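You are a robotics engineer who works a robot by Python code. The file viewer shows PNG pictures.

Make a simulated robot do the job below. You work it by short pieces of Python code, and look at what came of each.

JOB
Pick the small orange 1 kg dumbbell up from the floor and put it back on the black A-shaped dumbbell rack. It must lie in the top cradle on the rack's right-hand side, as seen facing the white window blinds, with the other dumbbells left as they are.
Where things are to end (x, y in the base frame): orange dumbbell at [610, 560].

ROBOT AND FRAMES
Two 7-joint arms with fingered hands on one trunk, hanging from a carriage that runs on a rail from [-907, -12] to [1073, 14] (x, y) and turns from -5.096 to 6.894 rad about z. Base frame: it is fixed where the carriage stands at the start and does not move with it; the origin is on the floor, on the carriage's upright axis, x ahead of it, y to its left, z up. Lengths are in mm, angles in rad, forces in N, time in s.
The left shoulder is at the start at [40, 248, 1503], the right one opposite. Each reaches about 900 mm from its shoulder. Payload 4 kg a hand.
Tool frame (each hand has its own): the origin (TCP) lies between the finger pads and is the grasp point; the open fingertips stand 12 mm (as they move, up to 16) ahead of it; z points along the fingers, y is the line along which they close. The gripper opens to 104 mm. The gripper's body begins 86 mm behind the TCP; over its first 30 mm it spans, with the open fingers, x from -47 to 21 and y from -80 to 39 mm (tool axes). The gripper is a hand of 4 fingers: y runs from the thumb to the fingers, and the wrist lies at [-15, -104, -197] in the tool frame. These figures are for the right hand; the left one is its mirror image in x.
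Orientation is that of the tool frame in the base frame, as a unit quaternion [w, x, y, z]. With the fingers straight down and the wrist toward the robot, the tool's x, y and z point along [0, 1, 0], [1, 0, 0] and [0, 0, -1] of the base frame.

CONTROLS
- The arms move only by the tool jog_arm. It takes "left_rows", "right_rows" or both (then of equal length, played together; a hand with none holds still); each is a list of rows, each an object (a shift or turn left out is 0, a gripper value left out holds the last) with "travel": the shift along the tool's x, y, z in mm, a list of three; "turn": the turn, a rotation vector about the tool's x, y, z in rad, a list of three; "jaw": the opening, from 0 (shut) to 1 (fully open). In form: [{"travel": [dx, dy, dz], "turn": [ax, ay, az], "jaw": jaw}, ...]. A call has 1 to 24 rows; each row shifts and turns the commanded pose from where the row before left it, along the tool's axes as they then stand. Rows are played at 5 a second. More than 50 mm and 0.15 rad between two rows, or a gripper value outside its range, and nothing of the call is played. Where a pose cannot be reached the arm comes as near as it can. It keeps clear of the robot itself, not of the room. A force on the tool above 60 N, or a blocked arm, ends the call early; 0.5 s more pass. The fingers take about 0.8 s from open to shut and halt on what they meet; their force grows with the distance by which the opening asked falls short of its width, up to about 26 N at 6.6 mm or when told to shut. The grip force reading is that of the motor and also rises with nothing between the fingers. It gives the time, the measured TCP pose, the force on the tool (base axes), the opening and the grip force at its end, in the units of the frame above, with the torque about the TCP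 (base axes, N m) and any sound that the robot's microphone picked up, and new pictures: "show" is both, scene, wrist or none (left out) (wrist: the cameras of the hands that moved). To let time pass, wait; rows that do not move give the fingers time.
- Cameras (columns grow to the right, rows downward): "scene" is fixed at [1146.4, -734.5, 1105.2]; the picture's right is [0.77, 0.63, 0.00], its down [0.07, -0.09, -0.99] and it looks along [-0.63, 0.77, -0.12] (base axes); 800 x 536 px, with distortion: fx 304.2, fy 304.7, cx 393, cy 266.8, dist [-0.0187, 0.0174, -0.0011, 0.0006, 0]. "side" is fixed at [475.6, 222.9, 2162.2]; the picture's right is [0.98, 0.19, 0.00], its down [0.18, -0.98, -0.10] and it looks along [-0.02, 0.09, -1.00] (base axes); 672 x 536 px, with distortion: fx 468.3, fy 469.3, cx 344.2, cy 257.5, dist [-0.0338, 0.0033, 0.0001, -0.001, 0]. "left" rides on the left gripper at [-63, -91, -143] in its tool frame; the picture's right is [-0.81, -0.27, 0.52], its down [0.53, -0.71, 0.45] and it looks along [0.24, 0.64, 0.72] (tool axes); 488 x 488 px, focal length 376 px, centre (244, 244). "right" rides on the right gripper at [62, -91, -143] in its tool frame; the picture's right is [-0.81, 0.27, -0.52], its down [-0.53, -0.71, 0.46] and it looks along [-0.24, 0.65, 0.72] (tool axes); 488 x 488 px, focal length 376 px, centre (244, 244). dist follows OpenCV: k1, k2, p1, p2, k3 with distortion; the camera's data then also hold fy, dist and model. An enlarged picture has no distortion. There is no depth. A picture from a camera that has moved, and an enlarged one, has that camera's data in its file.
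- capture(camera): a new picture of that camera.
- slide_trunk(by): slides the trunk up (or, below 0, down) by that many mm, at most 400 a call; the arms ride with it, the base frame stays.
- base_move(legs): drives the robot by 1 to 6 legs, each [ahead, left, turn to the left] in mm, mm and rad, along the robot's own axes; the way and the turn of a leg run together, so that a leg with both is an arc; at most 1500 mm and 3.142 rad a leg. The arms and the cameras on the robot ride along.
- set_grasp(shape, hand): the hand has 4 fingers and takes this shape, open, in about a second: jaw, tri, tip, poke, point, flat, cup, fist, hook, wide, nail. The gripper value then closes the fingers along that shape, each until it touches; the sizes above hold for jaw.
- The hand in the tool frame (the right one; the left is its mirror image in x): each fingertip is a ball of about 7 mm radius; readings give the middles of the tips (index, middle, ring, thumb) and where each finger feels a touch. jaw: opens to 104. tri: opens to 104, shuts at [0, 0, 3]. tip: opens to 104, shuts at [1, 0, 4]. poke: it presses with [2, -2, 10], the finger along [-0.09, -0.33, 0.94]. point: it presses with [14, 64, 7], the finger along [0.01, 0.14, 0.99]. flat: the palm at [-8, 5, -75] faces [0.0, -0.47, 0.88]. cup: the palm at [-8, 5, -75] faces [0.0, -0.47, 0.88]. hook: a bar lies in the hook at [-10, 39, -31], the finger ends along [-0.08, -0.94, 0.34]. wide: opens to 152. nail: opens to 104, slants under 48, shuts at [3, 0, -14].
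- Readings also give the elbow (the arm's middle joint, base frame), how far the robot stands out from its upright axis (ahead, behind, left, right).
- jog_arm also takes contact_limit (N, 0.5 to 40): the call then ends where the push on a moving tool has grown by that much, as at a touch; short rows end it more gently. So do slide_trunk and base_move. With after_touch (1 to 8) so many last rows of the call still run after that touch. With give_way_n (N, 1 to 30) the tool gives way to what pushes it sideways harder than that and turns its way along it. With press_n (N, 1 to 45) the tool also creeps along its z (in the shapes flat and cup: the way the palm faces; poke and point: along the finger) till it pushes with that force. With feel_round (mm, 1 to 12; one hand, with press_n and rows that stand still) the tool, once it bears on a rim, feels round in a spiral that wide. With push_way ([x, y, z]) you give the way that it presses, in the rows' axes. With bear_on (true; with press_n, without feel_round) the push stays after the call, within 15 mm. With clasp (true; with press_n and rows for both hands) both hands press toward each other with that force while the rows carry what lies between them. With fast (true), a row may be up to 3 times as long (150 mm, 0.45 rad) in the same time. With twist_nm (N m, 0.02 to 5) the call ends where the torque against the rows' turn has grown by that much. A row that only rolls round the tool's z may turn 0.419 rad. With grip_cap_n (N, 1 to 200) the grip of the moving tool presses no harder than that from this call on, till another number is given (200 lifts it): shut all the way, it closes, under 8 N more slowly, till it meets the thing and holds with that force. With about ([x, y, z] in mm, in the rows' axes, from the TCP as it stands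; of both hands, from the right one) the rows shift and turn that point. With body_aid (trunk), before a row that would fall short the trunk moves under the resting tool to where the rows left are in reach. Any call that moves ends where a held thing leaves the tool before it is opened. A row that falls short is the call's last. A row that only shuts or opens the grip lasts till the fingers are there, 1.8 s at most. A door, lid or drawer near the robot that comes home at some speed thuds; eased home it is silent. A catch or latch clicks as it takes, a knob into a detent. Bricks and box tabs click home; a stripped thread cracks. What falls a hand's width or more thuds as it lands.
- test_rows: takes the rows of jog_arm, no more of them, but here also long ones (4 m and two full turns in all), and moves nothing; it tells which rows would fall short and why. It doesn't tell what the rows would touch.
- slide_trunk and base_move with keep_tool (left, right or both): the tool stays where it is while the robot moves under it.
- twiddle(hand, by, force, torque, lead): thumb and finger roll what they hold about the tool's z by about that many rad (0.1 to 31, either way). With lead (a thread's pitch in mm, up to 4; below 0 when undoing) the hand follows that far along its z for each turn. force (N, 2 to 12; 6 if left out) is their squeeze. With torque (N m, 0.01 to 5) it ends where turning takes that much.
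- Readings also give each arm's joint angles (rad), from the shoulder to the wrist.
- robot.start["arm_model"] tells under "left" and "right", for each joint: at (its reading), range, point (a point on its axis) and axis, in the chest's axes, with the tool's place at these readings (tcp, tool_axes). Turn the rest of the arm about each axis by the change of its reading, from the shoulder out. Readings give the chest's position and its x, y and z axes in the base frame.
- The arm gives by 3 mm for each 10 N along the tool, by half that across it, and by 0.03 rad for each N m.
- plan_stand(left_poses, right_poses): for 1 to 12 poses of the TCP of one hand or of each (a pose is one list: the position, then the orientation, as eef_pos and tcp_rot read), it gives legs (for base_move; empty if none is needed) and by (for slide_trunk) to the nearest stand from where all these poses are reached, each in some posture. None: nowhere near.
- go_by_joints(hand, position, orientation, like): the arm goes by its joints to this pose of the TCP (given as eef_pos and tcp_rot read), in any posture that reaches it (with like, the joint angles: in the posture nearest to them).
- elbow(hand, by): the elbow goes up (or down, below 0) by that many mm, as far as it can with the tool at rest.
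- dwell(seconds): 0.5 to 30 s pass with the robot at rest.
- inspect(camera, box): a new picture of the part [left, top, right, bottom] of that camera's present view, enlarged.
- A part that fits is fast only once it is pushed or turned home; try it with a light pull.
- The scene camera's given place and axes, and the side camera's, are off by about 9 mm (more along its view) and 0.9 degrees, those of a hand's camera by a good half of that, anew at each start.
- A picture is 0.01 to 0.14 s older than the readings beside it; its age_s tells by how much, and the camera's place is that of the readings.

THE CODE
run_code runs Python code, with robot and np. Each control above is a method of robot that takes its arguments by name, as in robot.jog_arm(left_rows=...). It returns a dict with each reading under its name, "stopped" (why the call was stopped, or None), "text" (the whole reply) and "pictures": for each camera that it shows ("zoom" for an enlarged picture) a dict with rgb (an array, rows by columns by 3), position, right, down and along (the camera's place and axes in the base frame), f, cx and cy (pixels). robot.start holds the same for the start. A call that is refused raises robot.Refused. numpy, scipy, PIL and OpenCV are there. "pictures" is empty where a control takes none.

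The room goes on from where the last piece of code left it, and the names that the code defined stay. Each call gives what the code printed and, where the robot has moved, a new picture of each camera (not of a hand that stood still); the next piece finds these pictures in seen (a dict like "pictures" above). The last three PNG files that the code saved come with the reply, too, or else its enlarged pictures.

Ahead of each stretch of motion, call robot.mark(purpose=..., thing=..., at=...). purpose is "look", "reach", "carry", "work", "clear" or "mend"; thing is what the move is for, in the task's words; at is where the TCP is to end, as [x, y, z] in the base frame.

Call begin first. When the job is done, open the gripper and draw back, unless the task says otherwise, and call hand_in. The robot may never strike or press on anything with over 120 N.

Request:
begin()

```text
The code runs in /workdir/runs/start0.
time: 0.0
left_eef_pos: [421.4, 498.3, 1561.9]
left_tcp_rot: [0.001, 0.707, 0.707, 0.0]
left_ft_force: [-0.3, 0.2, 0.5]
left_torque: [0.02, 0.03, 0.0]
left_width: 104.0
left_finger_force: 0.1
left_shape: jaw
left_fingertips: [[-6.3, 57.9, 3.1], [11.1, 59.2, 3.4], [27.4, 61.1, 0.1], [-0.3, -59.0, 2.7]]
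left_joint angles: [1.025, 1.583, -0.286, 1.831, 1.606, -1.658, 0.258]
left_elbow: [60.5, 573.0, 1527.5]
right_eef_pos: [528.3, 41.2, 1581.5]
right_tcp_rot: [-0.001, 0.707, 0.708, 0.0]
right_ft_force: [-0.1, 0.3, 0.7]
right_torque: [0.0, 0.01, 0.0]
right_width: 103.7
right_finger_force: 0.1
right_shape: jaw
right_fingertips: [[5.9, 58.3, 3.1], [-10.9, 59.4, 3.5], [-27.9, 59.2, -1.1], [-0.2, -59.5, 2.2]]
right_joint angles: [2.217, 0.227, -1.602, 1.447, -1.566, 1.539, -1.92]
right_elbow: [296.0, -292.8, 1699.1]
trunk travel left (down, up): [-625.0, 138.0]
robot x, y, heading: [1.8, 2.6, 0.003]
stands out: [605.0, 94.0, 633.0, 356.0]
chest position: [-0.9, 1.3, 1501.7]
chest axes: [[1.0, 0.0, 0.0], [0.0, 1.0, 0.0], [0.0, 0.0, 1.0]]
at 0 s; pictures: scene, right, left, side
```

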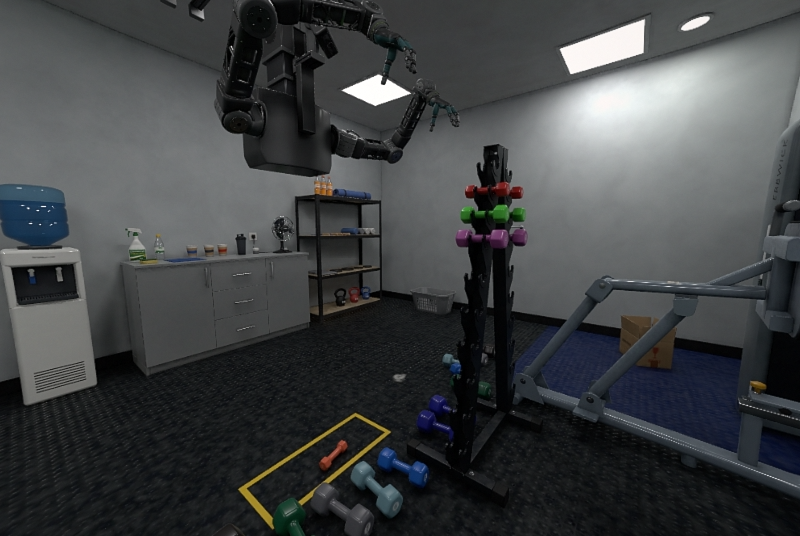

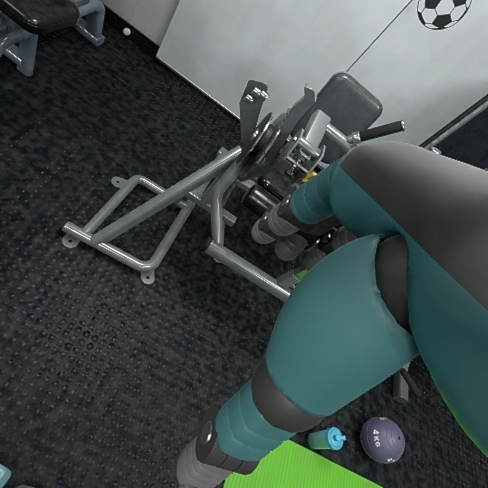

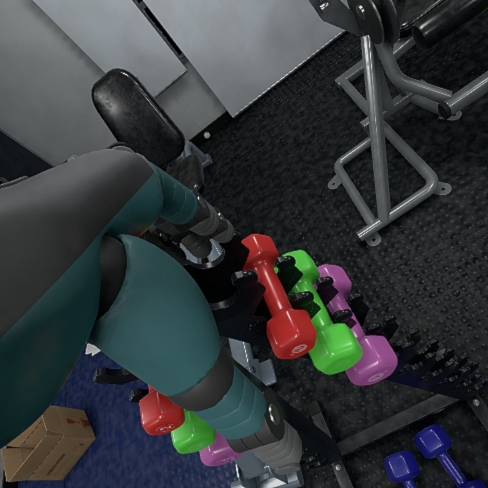

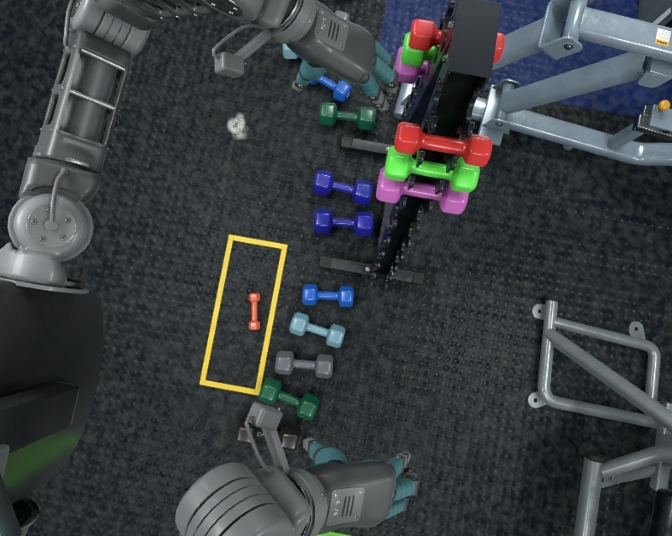

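```python
import json
print(robot.start.keys())
print(json.dumps(robot.start['arm_model'],indent=0,default=str)[:4000])
for k,p in robot.start['pictures'].items():
    print(k,{a:(b if a!='rgb' else b.shape) for a,b in p.items()})
z1=robot.inspect(camera='scene',box=[430,130,560,270])
z2=robot.inspect(camera='side',box=[370,0,530,230])
z3=robot.inspect(camera='side',box=[200,260,310,360])
print({a:(b if a!='rgb' else b.shape) for a,b in z1['pictures']['zoom'].items()})
```

```text
dict_keys(['stopped', 'text', 'time', 'left_eef_pos', 'left_tcp_rot', 'left_ft_force', 'left_torque', 'left_width', 'left_finger_force', 'left_shape', 'left_fingertips', 'left_joint angles', 'left_elbow', 'right_eef_pos', 'right_tcp_rot', 'right_ft_force', 'right_torque', 'right_width', 'right_finger_force', 'right_shape', 'right_fingertips', 'right_joint angles', 'right_elbow', 'trunk travel left (down, up)', 'robot x, y, heading', 'stands out', 'chest position', 'chest axes', 'pictures', 'arm_model'])
{
"left": {
"at": [
1.02364,
1.58249,
-0.28536,
1.83068,
1.60588,
-1.65754,
0.25883
],
"range": [
[
-1.15192,
2.96706
],
[
-0.40143,
2.56563
],
[
-2.56563,
2.56563
],
[
0.03491,
2.51327
],
[
-2.86234,
2.86234
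],
[
-2.00713,
2.00713
],
[
-3.00197,
3.00197
]
],
"point": [
[
40.0,
176.5,
0.0
],
[
40.0,
248.3,
0.0
],
[
39.0,
345.6,
0.6
],
[
59.5,
572.8,
22.7
],
[
145.8,
574.0,
101.2
],
[
317.2,
513.3,
256.3
],
[
350.3,
513.3,
212.3
]
],
"axis": [
[
0.0,
-1.0,
0.0
],
[
0.5202,
0.0,
0.854
],
[
0.0099,
-0.9999,
-0.0061
],
[
0.6729,
0.0112,
-0.7396
],
[
-0.7173,
0.2538,
-0.6488
],
[
-0.204,
-0.967,
-0.1528
],
[
-0.6015,
0.0007,
0.7988
]
],
"slides": [
false,
false,
false,
false,
false,
false,
false
],
"tcp": [
421.6,
498.1,
59.0
],
"tool_axes": [
[
-0.0005,
1.0,
-0.0012
],
[
1.0,
0.0005,
-0.0003
],
[
-0.0003,
-0.0012,
-1.0
]
]
},
"right": {
"at": [
2.21744,
0.22689,
-1.60256,
1.44758,
-1.56521,
1.5399,
-1.92039
],
"range": [
[
-1.15192,
2.96706
],
[
-0.40143,
2.56563
],
[
-2.56563,
2.56563
],
[
0.03491,
2.51327
],
[
-2.86234,
2.86234
],
[
-2.00713,
2.00713
],
[
-3.00197,
3.00197
]
],
"point": [
[
40.0,
-176.5,
0.0
],
[
40.0,
-248.3,
0.0
],
[
115.7,
-270.2,
57.2
],
[
298.4,
-291.3,
193.9
],
[
354.3,
-196.2,
231.8
],
[
424.3,
28.2,
275.2
],
[
457.3,
28.2,
231.2
]
],
"axis": [
[
0.0,
-1.0,
0.0
],
[
0.6025,
0.0,
-0.7981
],
[
0.7777,
-0.2249,
0.5871
],
[
-0.5965,
0.0309,
0.802
],
[
0.2926,
0.9389,
0.1815
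],
[
-0.7507,
0.3431,
-0.5646
],
[
0.6011,
0.0,
-0.7992
]
],
"slides": [
false,
false,
false,
false,
false,
false,
false
],
"tcp": [
528.5,
43.2,
77.9
],
"tool_axes": [
[
0.0004,
1.0,
0.0004
],
[
1.0,
-0.0004,
-0.0009
],
[
-0.0009,
0.0004,
-1.0
]
]
}
}
scene {'position': array([1146.4, -734.5, 1105.2]), 'right': array([0.7731, 0.6343, 0.    ]), 'down': array([ 0.0742, -0.0905, -0.9931]), 'along': array([-0.6299,  0.7678, -0.117 ]), 'f': 304.2, 'cx': 393.0, 'cy': 266.8, 'fy': 304.7, 'dist': array([-0.0187,  0.0174, -0.0011,  0.0006,  0.    ]), 'model': 'radial', 'age_s': 0.042, 'rgb': (536, 800, 3)}
right {'position': array([ 438.3,  104.9, 1723.6]), 'right': array([ 0.2748, -0.8104,  0.5175]), 'down': array([-0.714 , -0.5324, -0.4547]), 'along': array([ 0.644 , -0.2446, -0.725 ]), 'f': 376.4, 'cx': 244.0, 'cy': 244.0, 'age_s': 0.048, 'rgb': (488, 488, 3)}
left {'position': array([ 329.7,  436.8, 1705.2]), 'right': array([-0.2755, -0.8121, -0.5145]), 'down': array([-0.714 ,  0.5312, -0.4561]), 'along': array([ 0.6437,  0.2417, -0.7261]), 'f': 376.4, 'cx': 244.0, 'cy': 244.0, 'age_s': 0.04, 'rgb': (488, 488, 3)}
side {'position': array([ 475.6,  222.9, 2162.2]), 'right': array([0.9826, 0.1858, 0.    ]), 'down': array([ 0.185 , -0.9781, -0.0956]), 'along': array([-0.0178,  0.0939, -0.9954]), 'f': 468.3, 'cx': 344.2, 'cy': 257.5, 'fy': 469.3, 'dist': array([-0.0338,  0.0033,  0.0001, -0.001 ,  0.    ]), 'model': 'radial', 'age_s': 0.045, 'rgb': (536, 672, 3)}
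{'position': array([1146.4, -734.5, 1105.2]), 'right': array([0.7731, 0.6343, 0.    ]), 'down': array([ 0.0742, -0.0905, -0.9931]), 'along': array([-0.6299,  0.7678, -0.117 ]), 'f': 1166.7, 'cx': 7.7, 'cy': 524.8, 'age_s': 0.042, 'rgb': (538, 800, 3)}
at 0 s; pictures: 002_zoom.png, 003_zoom.png, 004_zoom.png
```

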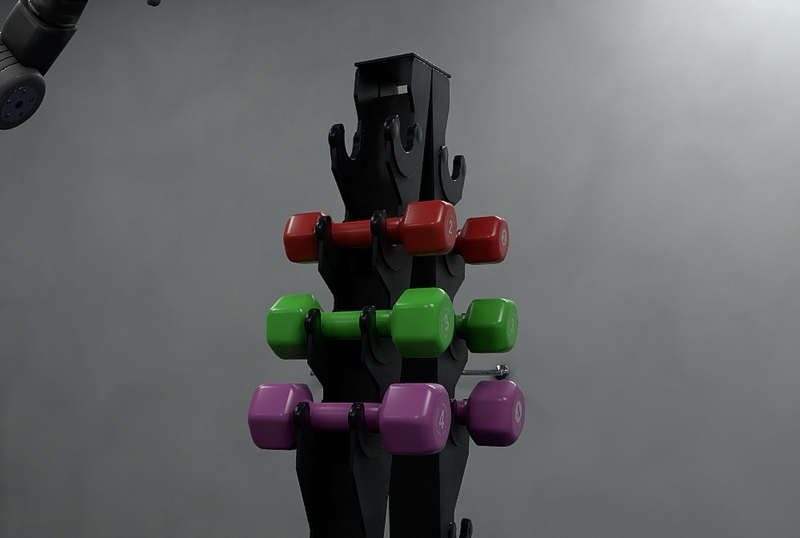

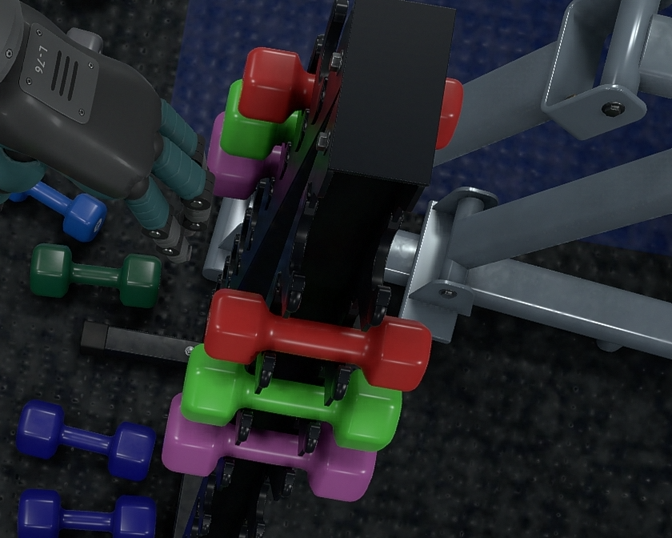

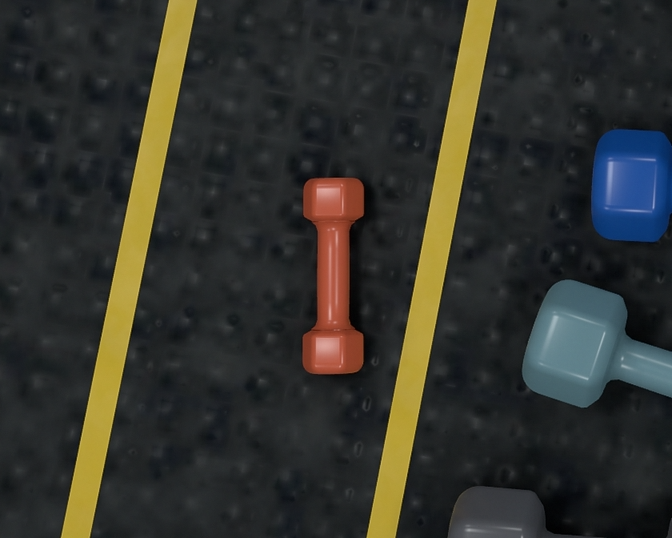

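```python
from PIL import Image
import cv2
def save(p,name,gamma=1.0,scale=1):
    a=p['rgb'].astype(float)/255
    a=(a**gamma*255).astype(np.uint8)
    im=Image.fromarray(a)
    if scale!=1: im=im.resize((im.width*scale,im.height*scale),Image.BICUBIC)
    im.save(name)
def ray(p,u,v):
    if 'dist' in p:
        K=np.array([[p['f'],0,p['cx']],[0,p['fy'],p['cy']],[0,0,1]])
        x,y=cv2.undistortPoints(np.array([[[u,v]]],float),K,np.array(p['dist']))[0,0]
    else:
        x,y=(u-p['cx'])/p['f'],(v-p['cy'])/p['f']
    d=np.array(p['right'])*x+np.array(p['down'])*y+np.array(p['along'])
    return np.array(p['position'],float),d/np.linalg.norm(d)
def onz(p,u,v,z):
    o,d=ray(p,u,v); return o+d*(z-o[2])/d[2]
def tri(*obs):
    A=np.zeros((3,3));b=np.zeros(3);R=[]
    for p,u,v in obs:
        o,d=ray(p,u,v);M=np.eye(3)-np.outer(d,d);A+=M;b+=M@o;R.append((o,M))
    X=np.linalg.solve(A,b)
    return X.round(1),[round(float(np.linalg.norm(M@(X-o))),1) for o,M in R]
def proj(p,X):
    d=np.array(X,float)-p['position'];c=np.array([d@p['right'],d@p['down'],d@p['along']])
    if 'dist' in p:
        K=np.array([[p['f'],0,p['cx']],[0,p['fy'],p['cy']],[0,0,1]])
        return cv2.projectPoints(c[None],np.zeros(3),np.zeros(3),K,np.array(p['dist']))[0].ravel()
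    return np.array([p['cx']+p['f']*c[0]/c[2],p['cy']+p['f']*c[1]/c[2]])
Z1=z1['pictures']['zoom'];Z2=z2['pictures']['zoom'];Z3=z3['pictures']['zoom']
A=robot.inspect(camera='scene',box=[455,138,545,208])['pictures']['zoom']
B=robot.inspect(camera='side',box=[395,55,505,175])['pictures']['zoom']
C=robot.inspect(camera='scene',box=[295,425,375,485])['pictures']['zoom']
save(A,'A.png',0.55);save(B,'B.png',0.55);save(C,'C.png',0.8)
```

```text
at 0 s; pictures: A.png, B.png, C.png
```

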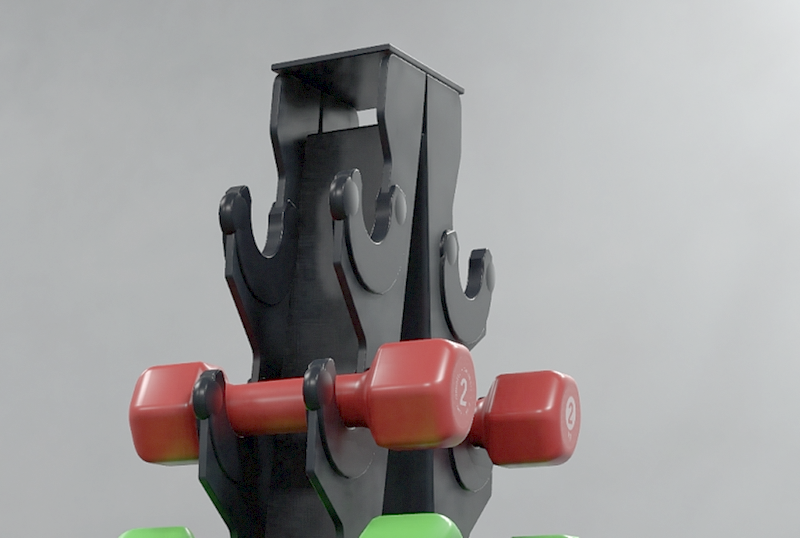

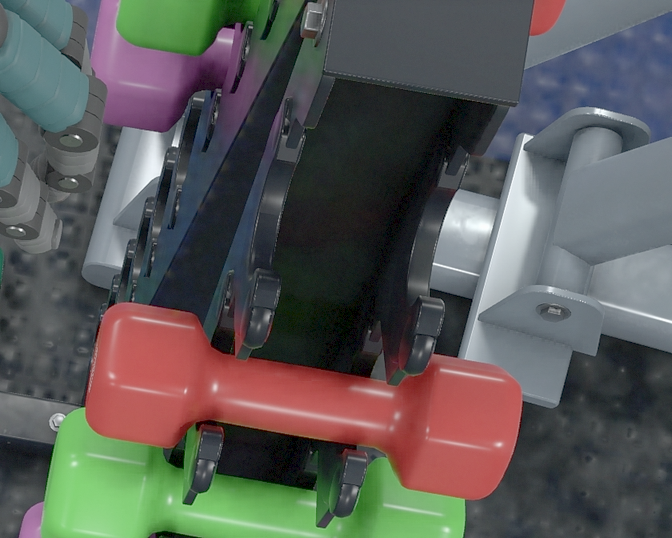

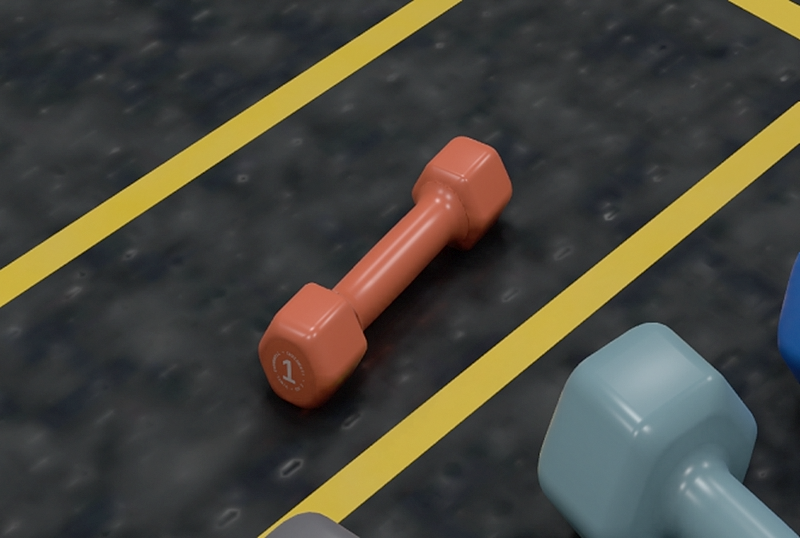

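```python
print('near head',tri((C,313,345),(Z3,333,351)), onz(Z3,333,351,23), onz(C,313,345,23))
print('far head',tri((C,463,193),(Z3,333,200)), onz(Z3,333,200,23), onz(C,463,193,23))
print('len',np.linalg.norm(onz(Z3,333,178,30)-onz(Z3,333,374,30)),'headw',np.linalg.norm(onz(Z3,303,351,23)-onz(Z3,363,351,23)),'handle',np.linalg.norm(onz(Z3,318,275,23)-onz(Z3,349,275,23)),'handle len',np.linalg.norm(onz(Z3,333,222,30)-onz(Z3,333,328,30)))
print('top corner -x',tri((A,272,66),(B,324,73)))
print('top corner +x',tri((A,388,44),(B,519,104)))
print('tip -x',tri((A,237,187),(B,266,280)))
print('tip +x',tri((A,349,170),(B,430,308)))
print('tip2 -x',tri((A,211,371),(B,211,436)))
print('tip2 +x',tri((A,322,360),(B,355,460)))
print('red heads',tri((A,177,414),(B,146,375)),tri((A,421,394),(B,460,426)))
L=robot.inspect(camera='left',box=[180,200,400,420])['pictures']['zoom']
save(L,'L.png',0.6)
```

```text
near head (array([100.2,  48.7,  49.6]), [1.4, 1.4]) [94.41239709 45.56397854 23.        ] [75.01491462 69.28386116 23.        ]
far head (array([ 74.7, 171.5,  49.2]), [1.6, 1.6]) [ 68.53715621 169.8171751   23.        ] [ 49.58025683 194.88684068  23.        ]
len 164.19793090963887 headw 50.60093191153832 handle 26.21891427240333 handle len 88.80677272145338
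top corner -x (array([ 567.4,  601.6, 1475.9]), [1.1, 1.1])
top corner +x (array([ 635. ,  602.4, 1476.7]), [0.7, 0.7])
tip -x (array([ 568.7,  557.2, 1400.9]), [0.6, 0.6])
tip +x (array([ 632.4,  558.1, 1401.1]), [1.2, 1.2])
tip2 -x (array([ 569.4,  530.1, 1296.3]), [0.2, 0.2])
tip2 +x (array([ 632.4,  531.3, 1296.4]), [0.7, 0.7])
red heads (array([ 537.6,  557.9, 1278.1]), [0.8, 0.8]) (array([ 677.6,  561.1, 1277.9]), [0.4, 0.4])
at 0 s; pictures: L.png
```

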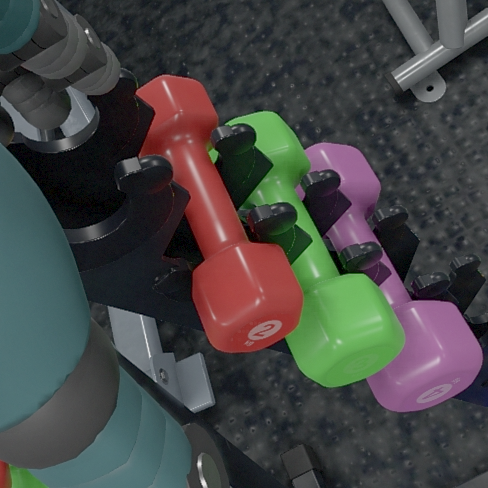

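```python
from scipy.spatial.transform import Rotation as Rot
def Rq(q): return Rot.from_quat([q[1],q[2],q[3],q[0]]).as_matrix()
def qR(R):
    q=Rot.from_matrix(R).as_quat(); return [float(q[3]),float(q[0]),float(q[1]),float(q[2])]
S=robot.start
tips={h:[np.array(S[h+'_eef_pos'])+Rq(S[h+'_tcp_rot'])@np.array(t) for t in S[h+'_fingertips']] for h in('left','right')}
print(tips)
from PIL import ImageDraw
def draw(p,pts,name,gamma=0.6):
    a=((p['rgb']/255.)**gamma*255).astype(np.uint8); im=Image.fromarray(a); d=ImageDraw.Draw(im)
    for i,X in enumerate(pts):
        u,v=proj(p,X); d.ellipse([u-2,v-2,u+2,v+2],outline=(255,0,0)); d.text((u+4,v),str(i),fill=(255,255,0)); print(name,i,round(u,1),round(v,1))
    im.save(name)
H1=robot.inspect(camera='scene',box=[365,40,475,140])['pictures']['zoom']
H2=robot.inspect(camera='side',box=[285,25,405,125])['pictures']['zoom']
H3=robot.inspect(camera='side',box=[295,420,430,530])['pictures']['zoom']
draw(H1,tips['left']+tips['right'],'H1.png');draw(H2,tips['left'],'H2.png');draw(H3,tips['right'],'H3.png')
```

```text
{'left': [array([ 479.3043205 ,  491.9956795 , 1558.89081233]), array([ 480.60476093,  509.39523907, 1558.56804068]), array([ 482.50010773,  525.69989227, 1561.84766635]), array([ 362.40387767,  497.99612233, 1559.11697861])], 'right': [array([ 586.5871655 ,   47.18682767, 1578.32600683]), array([ 587.7103263 ,   30.38898207, 1577.90069163]), array([ 587.5408443 ,   13.38223599, 1582.47691971]), array([ 468.79728962,   40.91894949, 1579.38376089])]}
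H1.png 0 581.7 455.5
H1.png 1 593.4 461.3
H1.png 2 605.1 461.9
H1.png 3 461.5 487.4
H1.png 4 369.5 159.0
H1.png 5 353.2 146.5
H1.png 6 334.2 124.3
H1.png 7 200.9 219.3
H2.png 0 543.2 427.8
H2.png 1 560.4 364.2
H2.png 2 580.4 298.8
H2.png 3 93.8 322.4
H3.png 0 550.0 209.0
H3.png 1 542.6 277.5
H3.png 2 532.4 354.3
H3.png 3 85.3 145.5
at 0 s; pictures: H1.png, H2.png, H3.png
```

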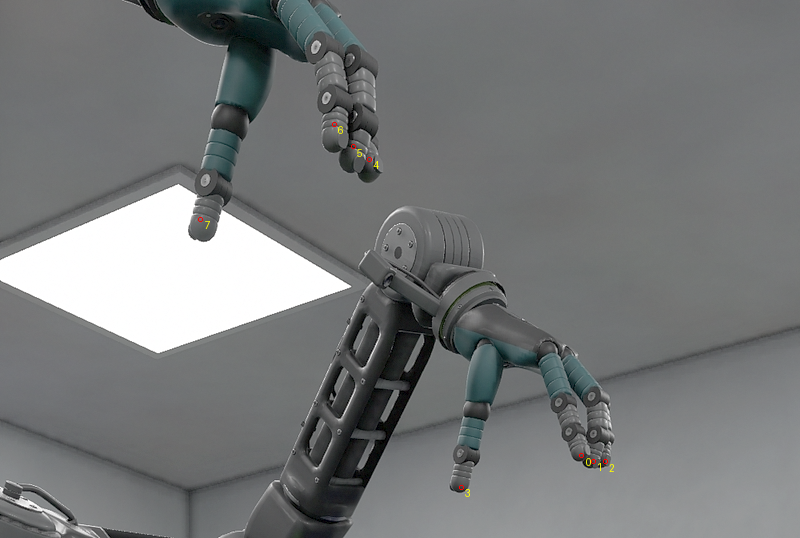

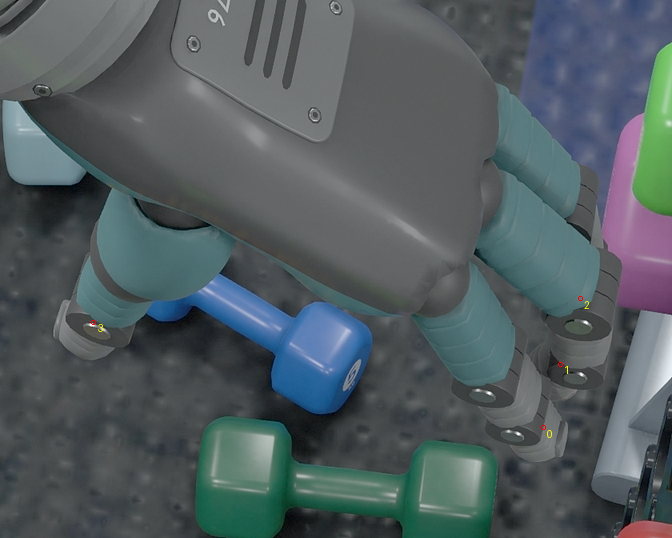

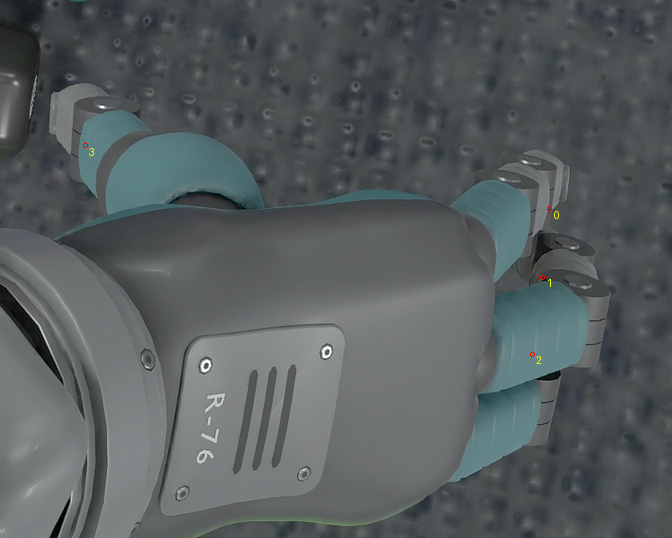

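```python
F1=robot.inspect(camera='scene',box=[230,395,430,535])['pictures']['zoom']
F2=robot.inspect(camera='side',box=[185,220,435,420])['pictures']['zoom']
F3=robot.inspect(camera='scene',box=[395,370,560,510])['pictures']['zoom']
save(F1,'F1.png',0.7);save(F2,'F2.png',0.7);save(F3,'F3.png',0.55)
```

```text
at 0 s; pictures: F1.png, F2.png, F3.png
```

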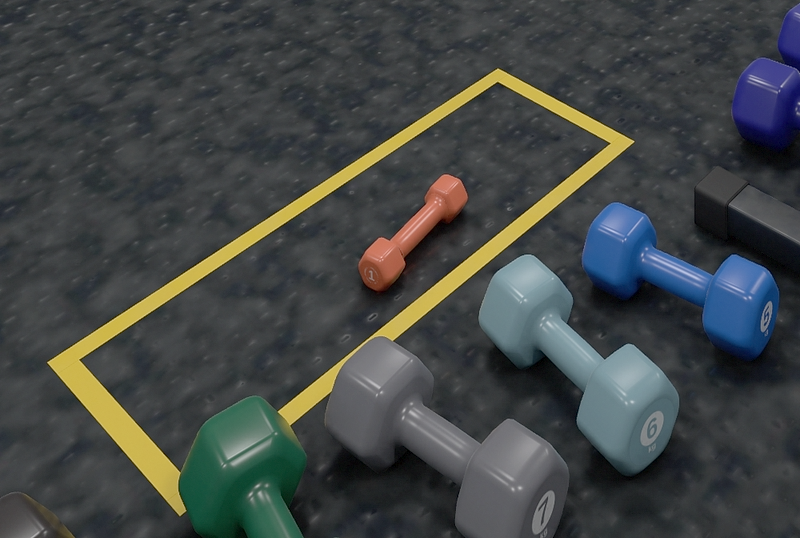

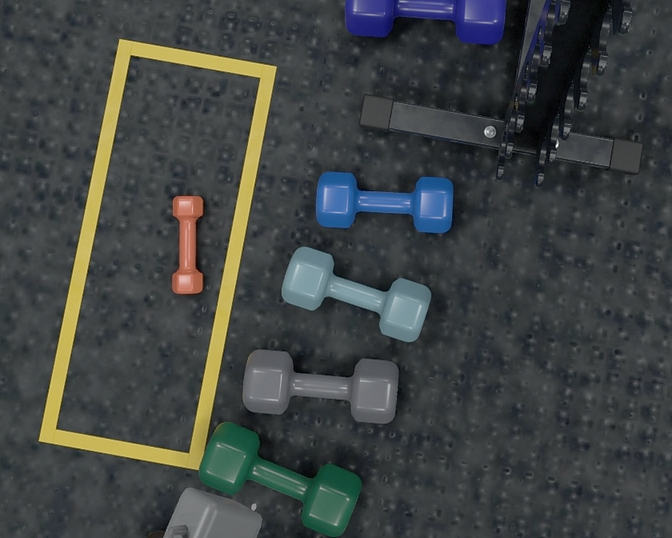

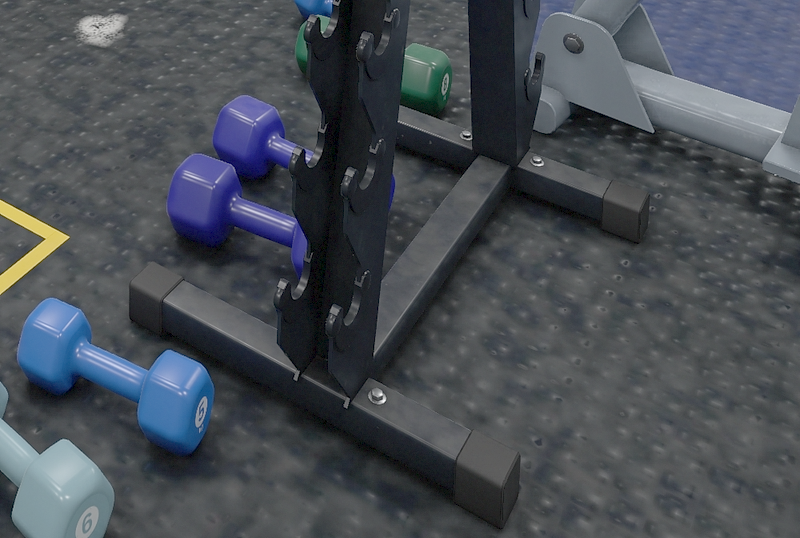

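```python
from scipy.optimize import least_squares
def corr(p,c):
    q=dict(p); R=Rot.from_rotvec(c[3:]).as_matrix()
    q['position']=np.array(p['position'])+c[:3]
    for k in('right','down','along'): q[k]=R@np.array(p[k])
    return q
# (obs list, known xyz or None, known z or None, sigma mm)
P=[
([('scene',F1,498,68),('side',F2,119.5,39)],None,0.5,1.5),
([('scene',F1,634,142),('side',F2,277,66.5)],None,0.5,1.5),
([('scene',F1,47,363),('side',F2,38.5,441)],None,0.5,1.5),
([('scene',F1,500,82),('side',F2,131,55)],None,0.5,1.5),
([('scene',F1,610,143),('side',F2,260,78.5)],None,0.5,1.5),
([('scene',F1,80,360),('side',F2,56,429)],None,0.5,1.5),
([('scene',C,313,345),('side',Z3,333,351)],None,23,2),
([('scene',C,463,193),('side',Z3,333,200)],None,23,2),
([('scene',A,272,66),('side',B,324,73)],None,None,0.7),
([('scene',A,388,44),('side',B,519,104)],None,None,0.7),
([('scene',A,237,187),('side',B,266,280)],None,None,1.5),
([('scene',A,349,170),('side',B,430,308)],None,None,1.5),
([('scene',A,211,371),('side',B,211,436)],None,None,1.5),
([('scene',A,322,360),('side',B,355,460)],None,None,1.5),
([('scene',A,177,414),('side',B,146,375)],None,None,2.5),
([('scene',A,421,394),('side',B,460,426)],None,None,2.5),
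([('scene',H1,202,228),('side',H3,78,113)],tips['right'][3],None,1.5),
([('scene',H1,369,170),('side',H3,542,178)],tips['right'][0],None,1.5),
([('scene',H1,334,139)],tips['right'][2],None,1.5),
([('scene',H1,459,483),('side',H2,83,335)],tips['left'][3],None,1.5),
([('scene',H1,580,452),('side',H2,538,438)],tips['left'][0],None,1.5),
]
def solve(P,cams=('scene','side')):
    X0=[]
    for o,k,z,s in P:
        X0.append(k if k is not None else tri(*[(p,u,v) for c,p,u,v in o])[0])
    n=len(cams)
    def res(x):
        r=[]
        for i,c in enumerate(cams):
            cc=x[6*i:6*i+6]; sp,sr=(7,0.011) if c in('scene','side') else (3.5,0.006)
            r+=list(cc[:3]/sp)+list(cc[3:]/sr)
        for j,(o,k,z,s) in enumerate(P):
            X=x[6*n+3*j:6*n+3*j+3]
            for c,p,u,v in o:
                i=cams.index(c); oo,d=ray(corr(p,x[6*i:6*i+6]),u,v)
                e=X-oo; r+=list((e-d*(d@e))/s)
            if k is not None: r+=list((X-k)/1.0)
            if z is not None: r.append((X[2]-z)/1.0)
        return np.array(r)
    x0=np.concatenate([np.zeros(6*n)]+X0)
    sol=least_squares(res,x0,x_scale='jac')
    J=sol.jac;cov=np.linalg.inv(J.T@J);sd=np.sqrt(np.diag(cov))
    print('cost',sol.cost)
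    CC={c:sol.x[6*i:6*i+6] for i,c in enumerate(cams)}
    for c in CC: print(c,CC[c][:3].round(1),np.degrees(CC[c][3:]).round(2))
    X=sol.x[6*n:].reshape(-1,3)
    for j in range(len(P)): print(j,X[j].round(1),sd[6*n+3*j:6*n+3*j+3].round(1))
    return CC,X
CC,X=solve(P)
```

```text
cost 11.640743187883993
scene [  9.7 -14.4   6.2] [-0.5  -0.12  0.02]
side [ 3.1 -2.4 10.1] [-0.03  0.11 -0.1 ]
0 [-115.7  432.1    0.6] [8.8 5.3 0.9]
1 [1.650e+02 4.344e+02 3.000e-01] [8.  5.2 0.9]
2 [-108.1 -269.2    0.5] [9.3 5.1 1. ]
3 [-8.880e+01  4.088e+02  4.000e-01] [8.8 5.2 0.9]
4 [140.2 409.1   0.6] [8.1 5.2 0.9]
5 [ -83.1 -244.1    0.5] [9.2 5.1 1. ]
6 [90.6 42.2 23.1] [8.4 5.  1. ]
7 [ 65.3 167.   23. ] [8.4 5.  1. ]
8 [ 570.5  604.9 1473.5] [1.4 1.5 1.6]
9 [ 639.1  605.5 1474.4] [1.4 1.6 1.8]
10 [ 571.7  559.5 1398. ] [1.8 2.  2. ]
11 [ 636.3  560.2 1398.3] [1.8 2.  2.2]
12 [ 572.2  531.6 1292.5] [2.  2.  2.1]
13 [ 636.1  532.7 1292.8] [2.  2.1 2.3]
14 [ 539.9  560.  1273.9] [2.6 2.9 2.9]
15 [ 681.9  562.8 1274. ] [2.6 3.  3.1]
16 [ 468.2   41.5 1579.2] [0.9 0.9 0.9]
17 [ 586.7   47.6 1578.1] [0.9 0.9 0.9]
18 [ 587.5   13.7 1582. ] [0.9 0.9 0.9]
19 [ 361.9  497.4 1559.5] [0.9 0.9 0.9]
20 [ 480.   491.7 1559.1] [0.9 0.9 0.9]
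at 0 s; pictures: none, as the robot has not moved
```

```python
def onx(p,u,v,x):
    o,d=ray(p,u,v); return o+d*(x-o[0])/d[0]
def ony(p,u,v,y):
    o,d=ray(p,u,v); return o+d*(y-o[1])/d[1]
A2=robot.inspect(camera='scene',box=[474,156,512,192])['pictures']['zoom']
B2=robot.inspect(camera='side',box=[425,65,480,125])['pictures']['zoom']
save(A2,'A2.png',0.45);save(B2,'B2.png',0.4)
AM=robot.start['arm_model']
def fk(h,q,chest,head=0.0,full=False):
    m=AM[h];R=np.eye(3);t=np.zeros(3);pts=[]
    for i in range(7):
        p=np.array(m['point'][i]);a=np.array(m['axis'][i]);a=a/np.linalg.norm(a)
        pts.append(R@p+t)
        Ri=Rot.from_rotvec(a*(q[i]-m['at'][i])).as_matrix()
        t=R@(p-Ri@p)+t;R=R@Ri
    Rh=Rot.from_euler('z',head).as_matrix()
    pos=Rh@(R@np.array(m['tcp'])+t)+chest;Rt=Rh@R@np.array(m['tool_axes']).T
    if full: return pos,Rt,[Rh@p+chest for p in pts]
    return pos,Rt
print(fk('left',S['left_joint angles'],np.array(S['chest position'])))
def toolR(yaw,tilt):
    # yaw: heading of tool y with fingers down; tilt: fingers swung toward that heading
    f=np.array([np.cos(yaw),np.sin(yaw),0]);x=np.array([-np.sin(yaw),np.cos(yaw),0]);up=np.array([0,0,1.])
    z=f*np.sin(tilt)-up*np.cos(tilt);y=f*np.cos(tilt)+up*np.sin(tilt)
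    return np.array([x,y,z]).T
for h in('left','right'):
  for yaw in (11.5,191.5):
    for tilt in (0,-10,-20):
        pk=[78,105,20]+qR(toolR(np.radians(yaw),np.radians(tilt)))
        r=robot.plan_stand(**{h+'_poses':[pk]}); print(h,yaw,tilt,r['text'][:300])
for h in('left','right'):
    for tilt in (30,45,60):
        pl=[604,589,1377]+qR(toolR(np.pi/2,np.radians(tilt)))
        r=robot.plan_stand(**{h+'_poses':[pl]}); print(h,tilt,r['text'][:300])
```

```text
(array([ 420.4261606 ,  499.48897129, 1560.9645587 ]), array([[-3.24851301e-05,  1.00000017e+00, -5.88439625e-05],
       [ 1.00000082e+00,  3.28323502e-05, -2.18875146e-04],
       [-2.19023252e-04, -5.82511155e-05, -1.00000074e+00]]))
left 11.5 0 legs: None
by: None
left 11.5 -10 legs: None
by: None
left 11.5 -20 legs: None
by: None
left 191.5 0 legs: None
by: None
left 191.5 -10 legs: None
by: None
left 191.5 -20 legs: None
by: None
right 11.5 0 legs: None
by: None
right 11.5 -10 legs: None
by: None
right 11.5 -20 legs: None
by: None
right 191.5 0 legs: None
by: None
right 191.5 -10 legs: None
by: None
right 191.5 -20 legs: None
by: None
left 30 legs: [[61.9, 0.8, 0.0]]
by: 0.0
left 45 legs: [[61.9, 0.8, 0.0]]
by: 0.0
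left 60 legs: [[61.9, 0.8, 0.0]]
by: 0.0
right 30 legs: [[155.0, 2.1, 0.0], [0.0, 0.0, 1.047]]
by: 0.0
right 45 legs: [[136.9, 1.8, 0.0], [0.0, 0.0, 1.047]]
by: 0.0
right 60 legs: [[136.9, 1.8, 0.0], [0.0, 0.0, 1.047]]
by: 0.0
at 0 s; pictures: scene, side, A2.png, B2.png
```

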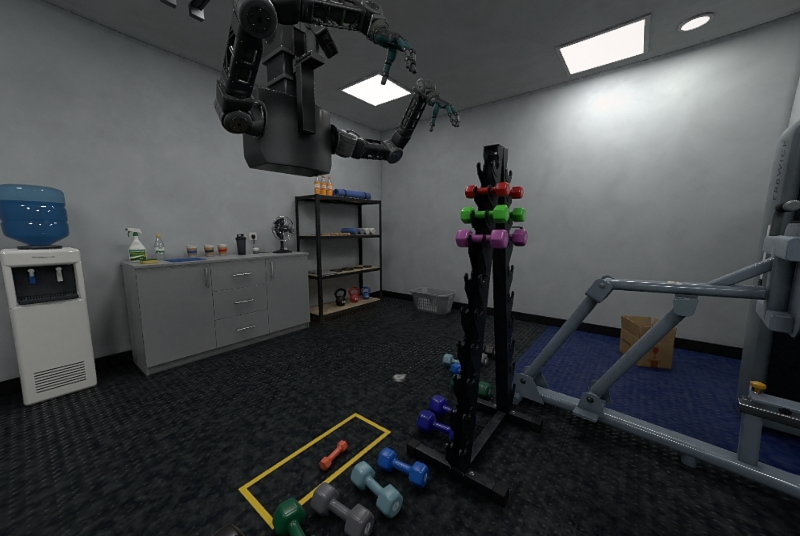

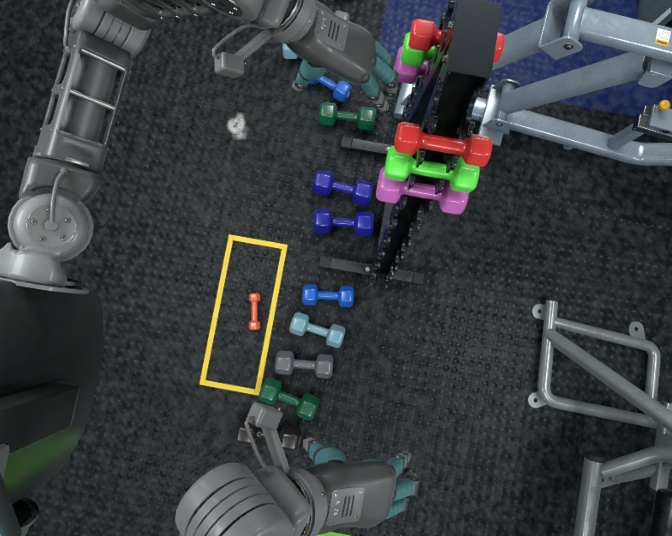

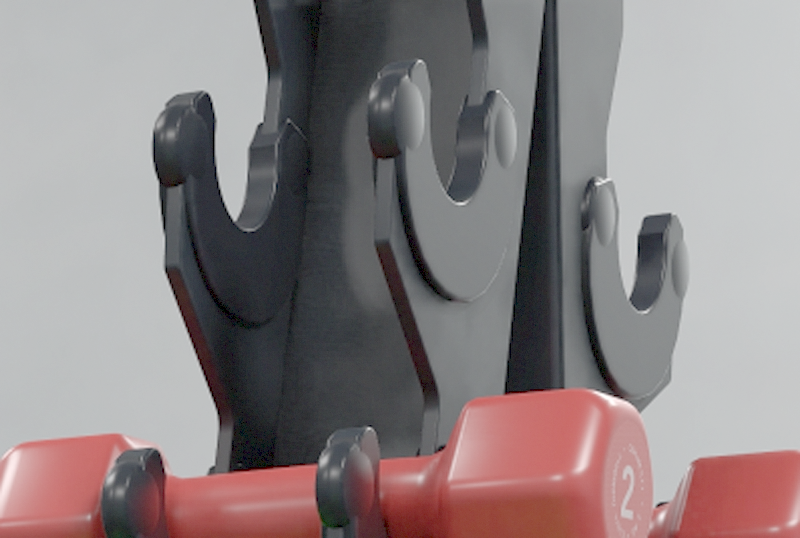

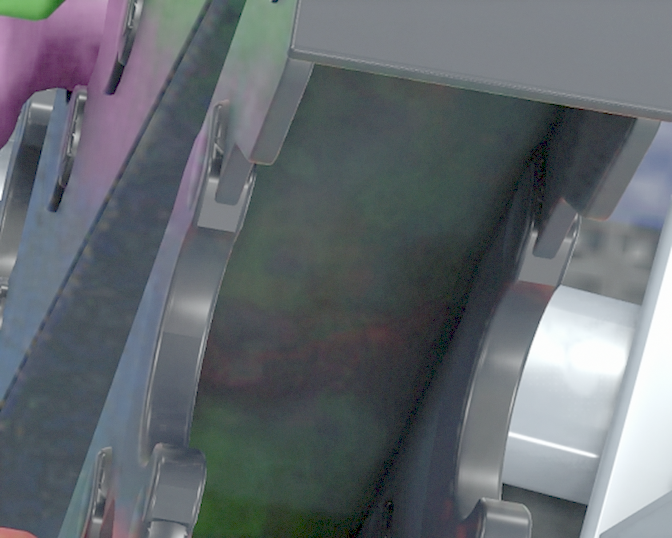

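```python
A2c=corr(A2,CC['scene']);B2c=corr(B2,CC['side'])
print('profile +x hook outer face')
for uv in [(420,60),(428,75),(431,140),(440,180),(457,203),(475,190),(484,150),(487,100),(497,90),(514,110),(460,300),(395,150)]:
    print(uv,onx(A2c,*uv,641).round(1))
print('profile -x hook inner face')
for uv in [(205,92),(213,110),(217,170),(228,212),(245,232),(265,218),(274,180),(278,130),(290,120)]:
    print(uv,onx(A2c,*uv,576.5).round(1))
print('from above')
for uv,z in [((165,325),1365),((207,333),1365),((476,372),1365),((518,380),1365),((197,225),1392),((238,234),1392),((517,280),1392),((558,287),1392),((155,445),1398),((203,452),1398),((482,498),1398),((530,505),1398)]:
    print(uv,onz(B2c,*uv,z).round(1))
for z in (300,150,100,60,40,30):
    for tilt in (0,-25):
        pk=[78,105,z]+qR(toolR(np.radians(11.5),np.radians(tilt)))
        r=robot.plan_stand(left_poses=[pk]); print(z,tilt,r['text'].replace('\n',' '))
def ik(h,pos,R,chest,head,q0,w=0.02):
    lo,hi=np.array(AM[h]['range']).T
    def f(q):
        p,Rt=fk(h,q,chest,head)
        return np.concatenate([(p-pos),200*Rot.from_matrix(Rt@R.T).as_rotvec(),w*(q-q0)*10])
    s=least_squares(f,np.clip(q0,lo+1e-3,hi-1e-3),bounds=(lo,hi))
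    return s.x,np.linalg.norm(s.fun[:3]),np.linalg.norm(s.fun[3:6])/200
for tilt in (0,-10,-20,-28):
  for xc,hd in ((0,0),(0,-0.3),(-100,-0.6),(-200,-1.0),(100,0.3),(200,0.8)):
    q,e,er=ik('left',np.array([78,105,20.]),toolR(np.radians(11.5),np.radians(tilt)),np.array([xc,0,877.]),hd,np.array([0,0.1,0,0.5,0,0,0.]))
    print(tilt,xc,hd,q.round(2),round(e,1),round(er,3))
```

```text
profile +x hook outer face
(420, 60) [ 641.   560.1 1398.2]
(428, 75) [ 641.   566.5 1395.1]
(431, 140) [ 641.   570.5 1377.7]
(440, 180) [ 641.   578.4 1367.7]
(457, 203) [ 641.   592.1 1363.2]
(475, 190) [ 641.   605.7 1368.8]
(484, 150) [ 641.   611.6 1381.1]
(487, 100) [ 641.   612.4 1395.4]
(497, 90) [ 641.   620.  1399.5]
(514, 110) [ 641.   634.2 1396. ]
(460, 300) [ 641.   597.2 1336.4]
(395, 150) [ 641.   544.1 1371. ]
profile -x hook inner face
(205, 92) [ 576.5  560.5 1398.2]
(213, 110) [ 576.5  566.5 1394. ]
(217, 170) [ 576.5  570.7 1377.5]
(228, 212) [ 576.5  579.5 1366.6]
(245, 232) [ 576.5  592.2 1362.6]
(265, 218) [ 576.5  606.6 1368.7]
(274, 180) [ 576.5  612.3 1380.6]
(278, 130) [ 576.5  614.1 1395.6]
(290, 120) [ 576.5  622.8 1399.9]
from above
(165, 325) [ 568.6  603.  1365. ]
(207, 333) [ 577.3  602.9 1365. ]
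(476, 372) [ 632.4  604.8 1365. ]
(518, 380) [ 641.1  604.7 1365. ]
(197, 225) [ 568.4  611.5 1392. ]
(238, 234) [ 576.7  611.2 1392. ]
(517, 280) [ 632.2  611.9 1392. ]
(558, 287) [ 640.4  612.  1392. ]
(155, 445) [ 567.1  563.1 1398. ]
(203, 452) [ 576.5  563.4 1398. ]
(482, 498) [ 631.3  564.2 1398. ]
(530, 505) [ 640.7  564.5 1398. ]
300 0 legs: [] by: -500.0
300 -25 legs: [] by: -500.0
150 0 legs: [] by: -600.0
150 -25 legs: [] by: -600.0
100 0 legs: [] by: -600.0
100 -25 legs: [] by: -600.0
60 0 legs: None by: None
60 -25 legs: [] by: -600.0
40 0 legs: None by: None
40 -25 legs: [[-88.1, -1.2, 0.0], [0.0, 0.0, -0.524]] by: -600.0
30 0 legs: None by: None
30 -25 legs: None by: None
0 0 0 [-0.2  -0.23  0.09  0.18  0.31  0.72 -0.31] 0.7 0.002
0 0 -0.3 [-0.24 -0.22 -0.2   0.18  0.85  0.81 -0.27] 4.7 0.017
0 -100 -0.6 [-0.26 -0.32  0.55  0.45  0.37  0.62 -0.23] 0.0 0.0
0 -200 -1.0 [-0.26 -0.32  0.83  0.62  0.48  0.45 -0.18] 0.0 0.0
0 100 0.3 [-0.29 -0.15 -0.23  0.18  0.32  0.75 -0.29] 2.8 0.009
0 200 0.8 [-0.42  0.05 -0.3   0.46 -0.21  0.58 -0.11] 0.0 0.0
-10 0 0 [-0.36 -0.36  0.4   0.64  0.04  0.29 -0.39] 0.0 0.0
-10 0 -0.3 [-0.38 -0.38  0.49  0.6   0.19  0.39 -0.32] 0.0 0.0
-10 -100 -0.6 [-0.33 -0.4   0.65  0.74  0.48  0.26 -0.45] 0.0 0.0
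-10 -200 -1.0 [-0.23 -0.4   1.06  0.82  0.28  0.12 -0.19] 0.0 0.0
-10 100 0.3 [-0.47 -0.23  0.13  0.62 -0.04  0.33 -0.32] 0.0 0.0
-10 200 0.8 [-0.51  0.07 -0.32  0.74 -0.17  0.23 -0.13] 0.0 0.0
-20 0 0 [-0.39 -0.16 -0.17  0.77 -1.24 -0.3   1.45] 0.0 0.0
-20 0 -0.3 [-0.41 -0.4   0.47  0.78  0.95  0.13 -1.08] 0.0 0.0
-20 -100 -0.6 [-0.33 -0.4   0.64  0.86 -1.12 -0.13  1.15] 0.0 0.0
-20 -200 -1.0 [-0.25 -0.37  1.01  0.89 -0.16 -0.16  0.31] 0.0 0.0
-20 100 0.3 [-0.44 -0.   -0.51  0.76 -1.33 -0.32  1.61] 0.0 0.0
-20 200 0.8 [-0.53  0.03 -0.27  0.84 -0.18 -0.05 -0.18] 0.0 0.0
-28 0 0 [-0.32 -0.4   0.45  0.79 -0.69 -0.22  0.3 ] 0.0 0.0
-28 0 -0.3 [-0.39 -0.4   0.49  0.83 -0.73 -0.18  0.59] 0.0 0.0
-28 -100 -0.6 [-0.3  -0.39  0.68  0.89 -0.38 -0.27  0.39] 0.0 0.0
-28 -200 -1.0 [-0.34 -0.23  0.69  0.9  -0.07 -0.35  0.54] 0.0 0.0
-28 100 0.3 [-0.44 -0.37  0.37  0.8  -0.49 -0.14 -0.12] 0.0 0.0
-28 200 0.8 [-0.51 -0.03 -0.21  0.87 -0.27 -0.24 -0.18] 0.0 0.0
at 0 s; pictures: scene, side
```

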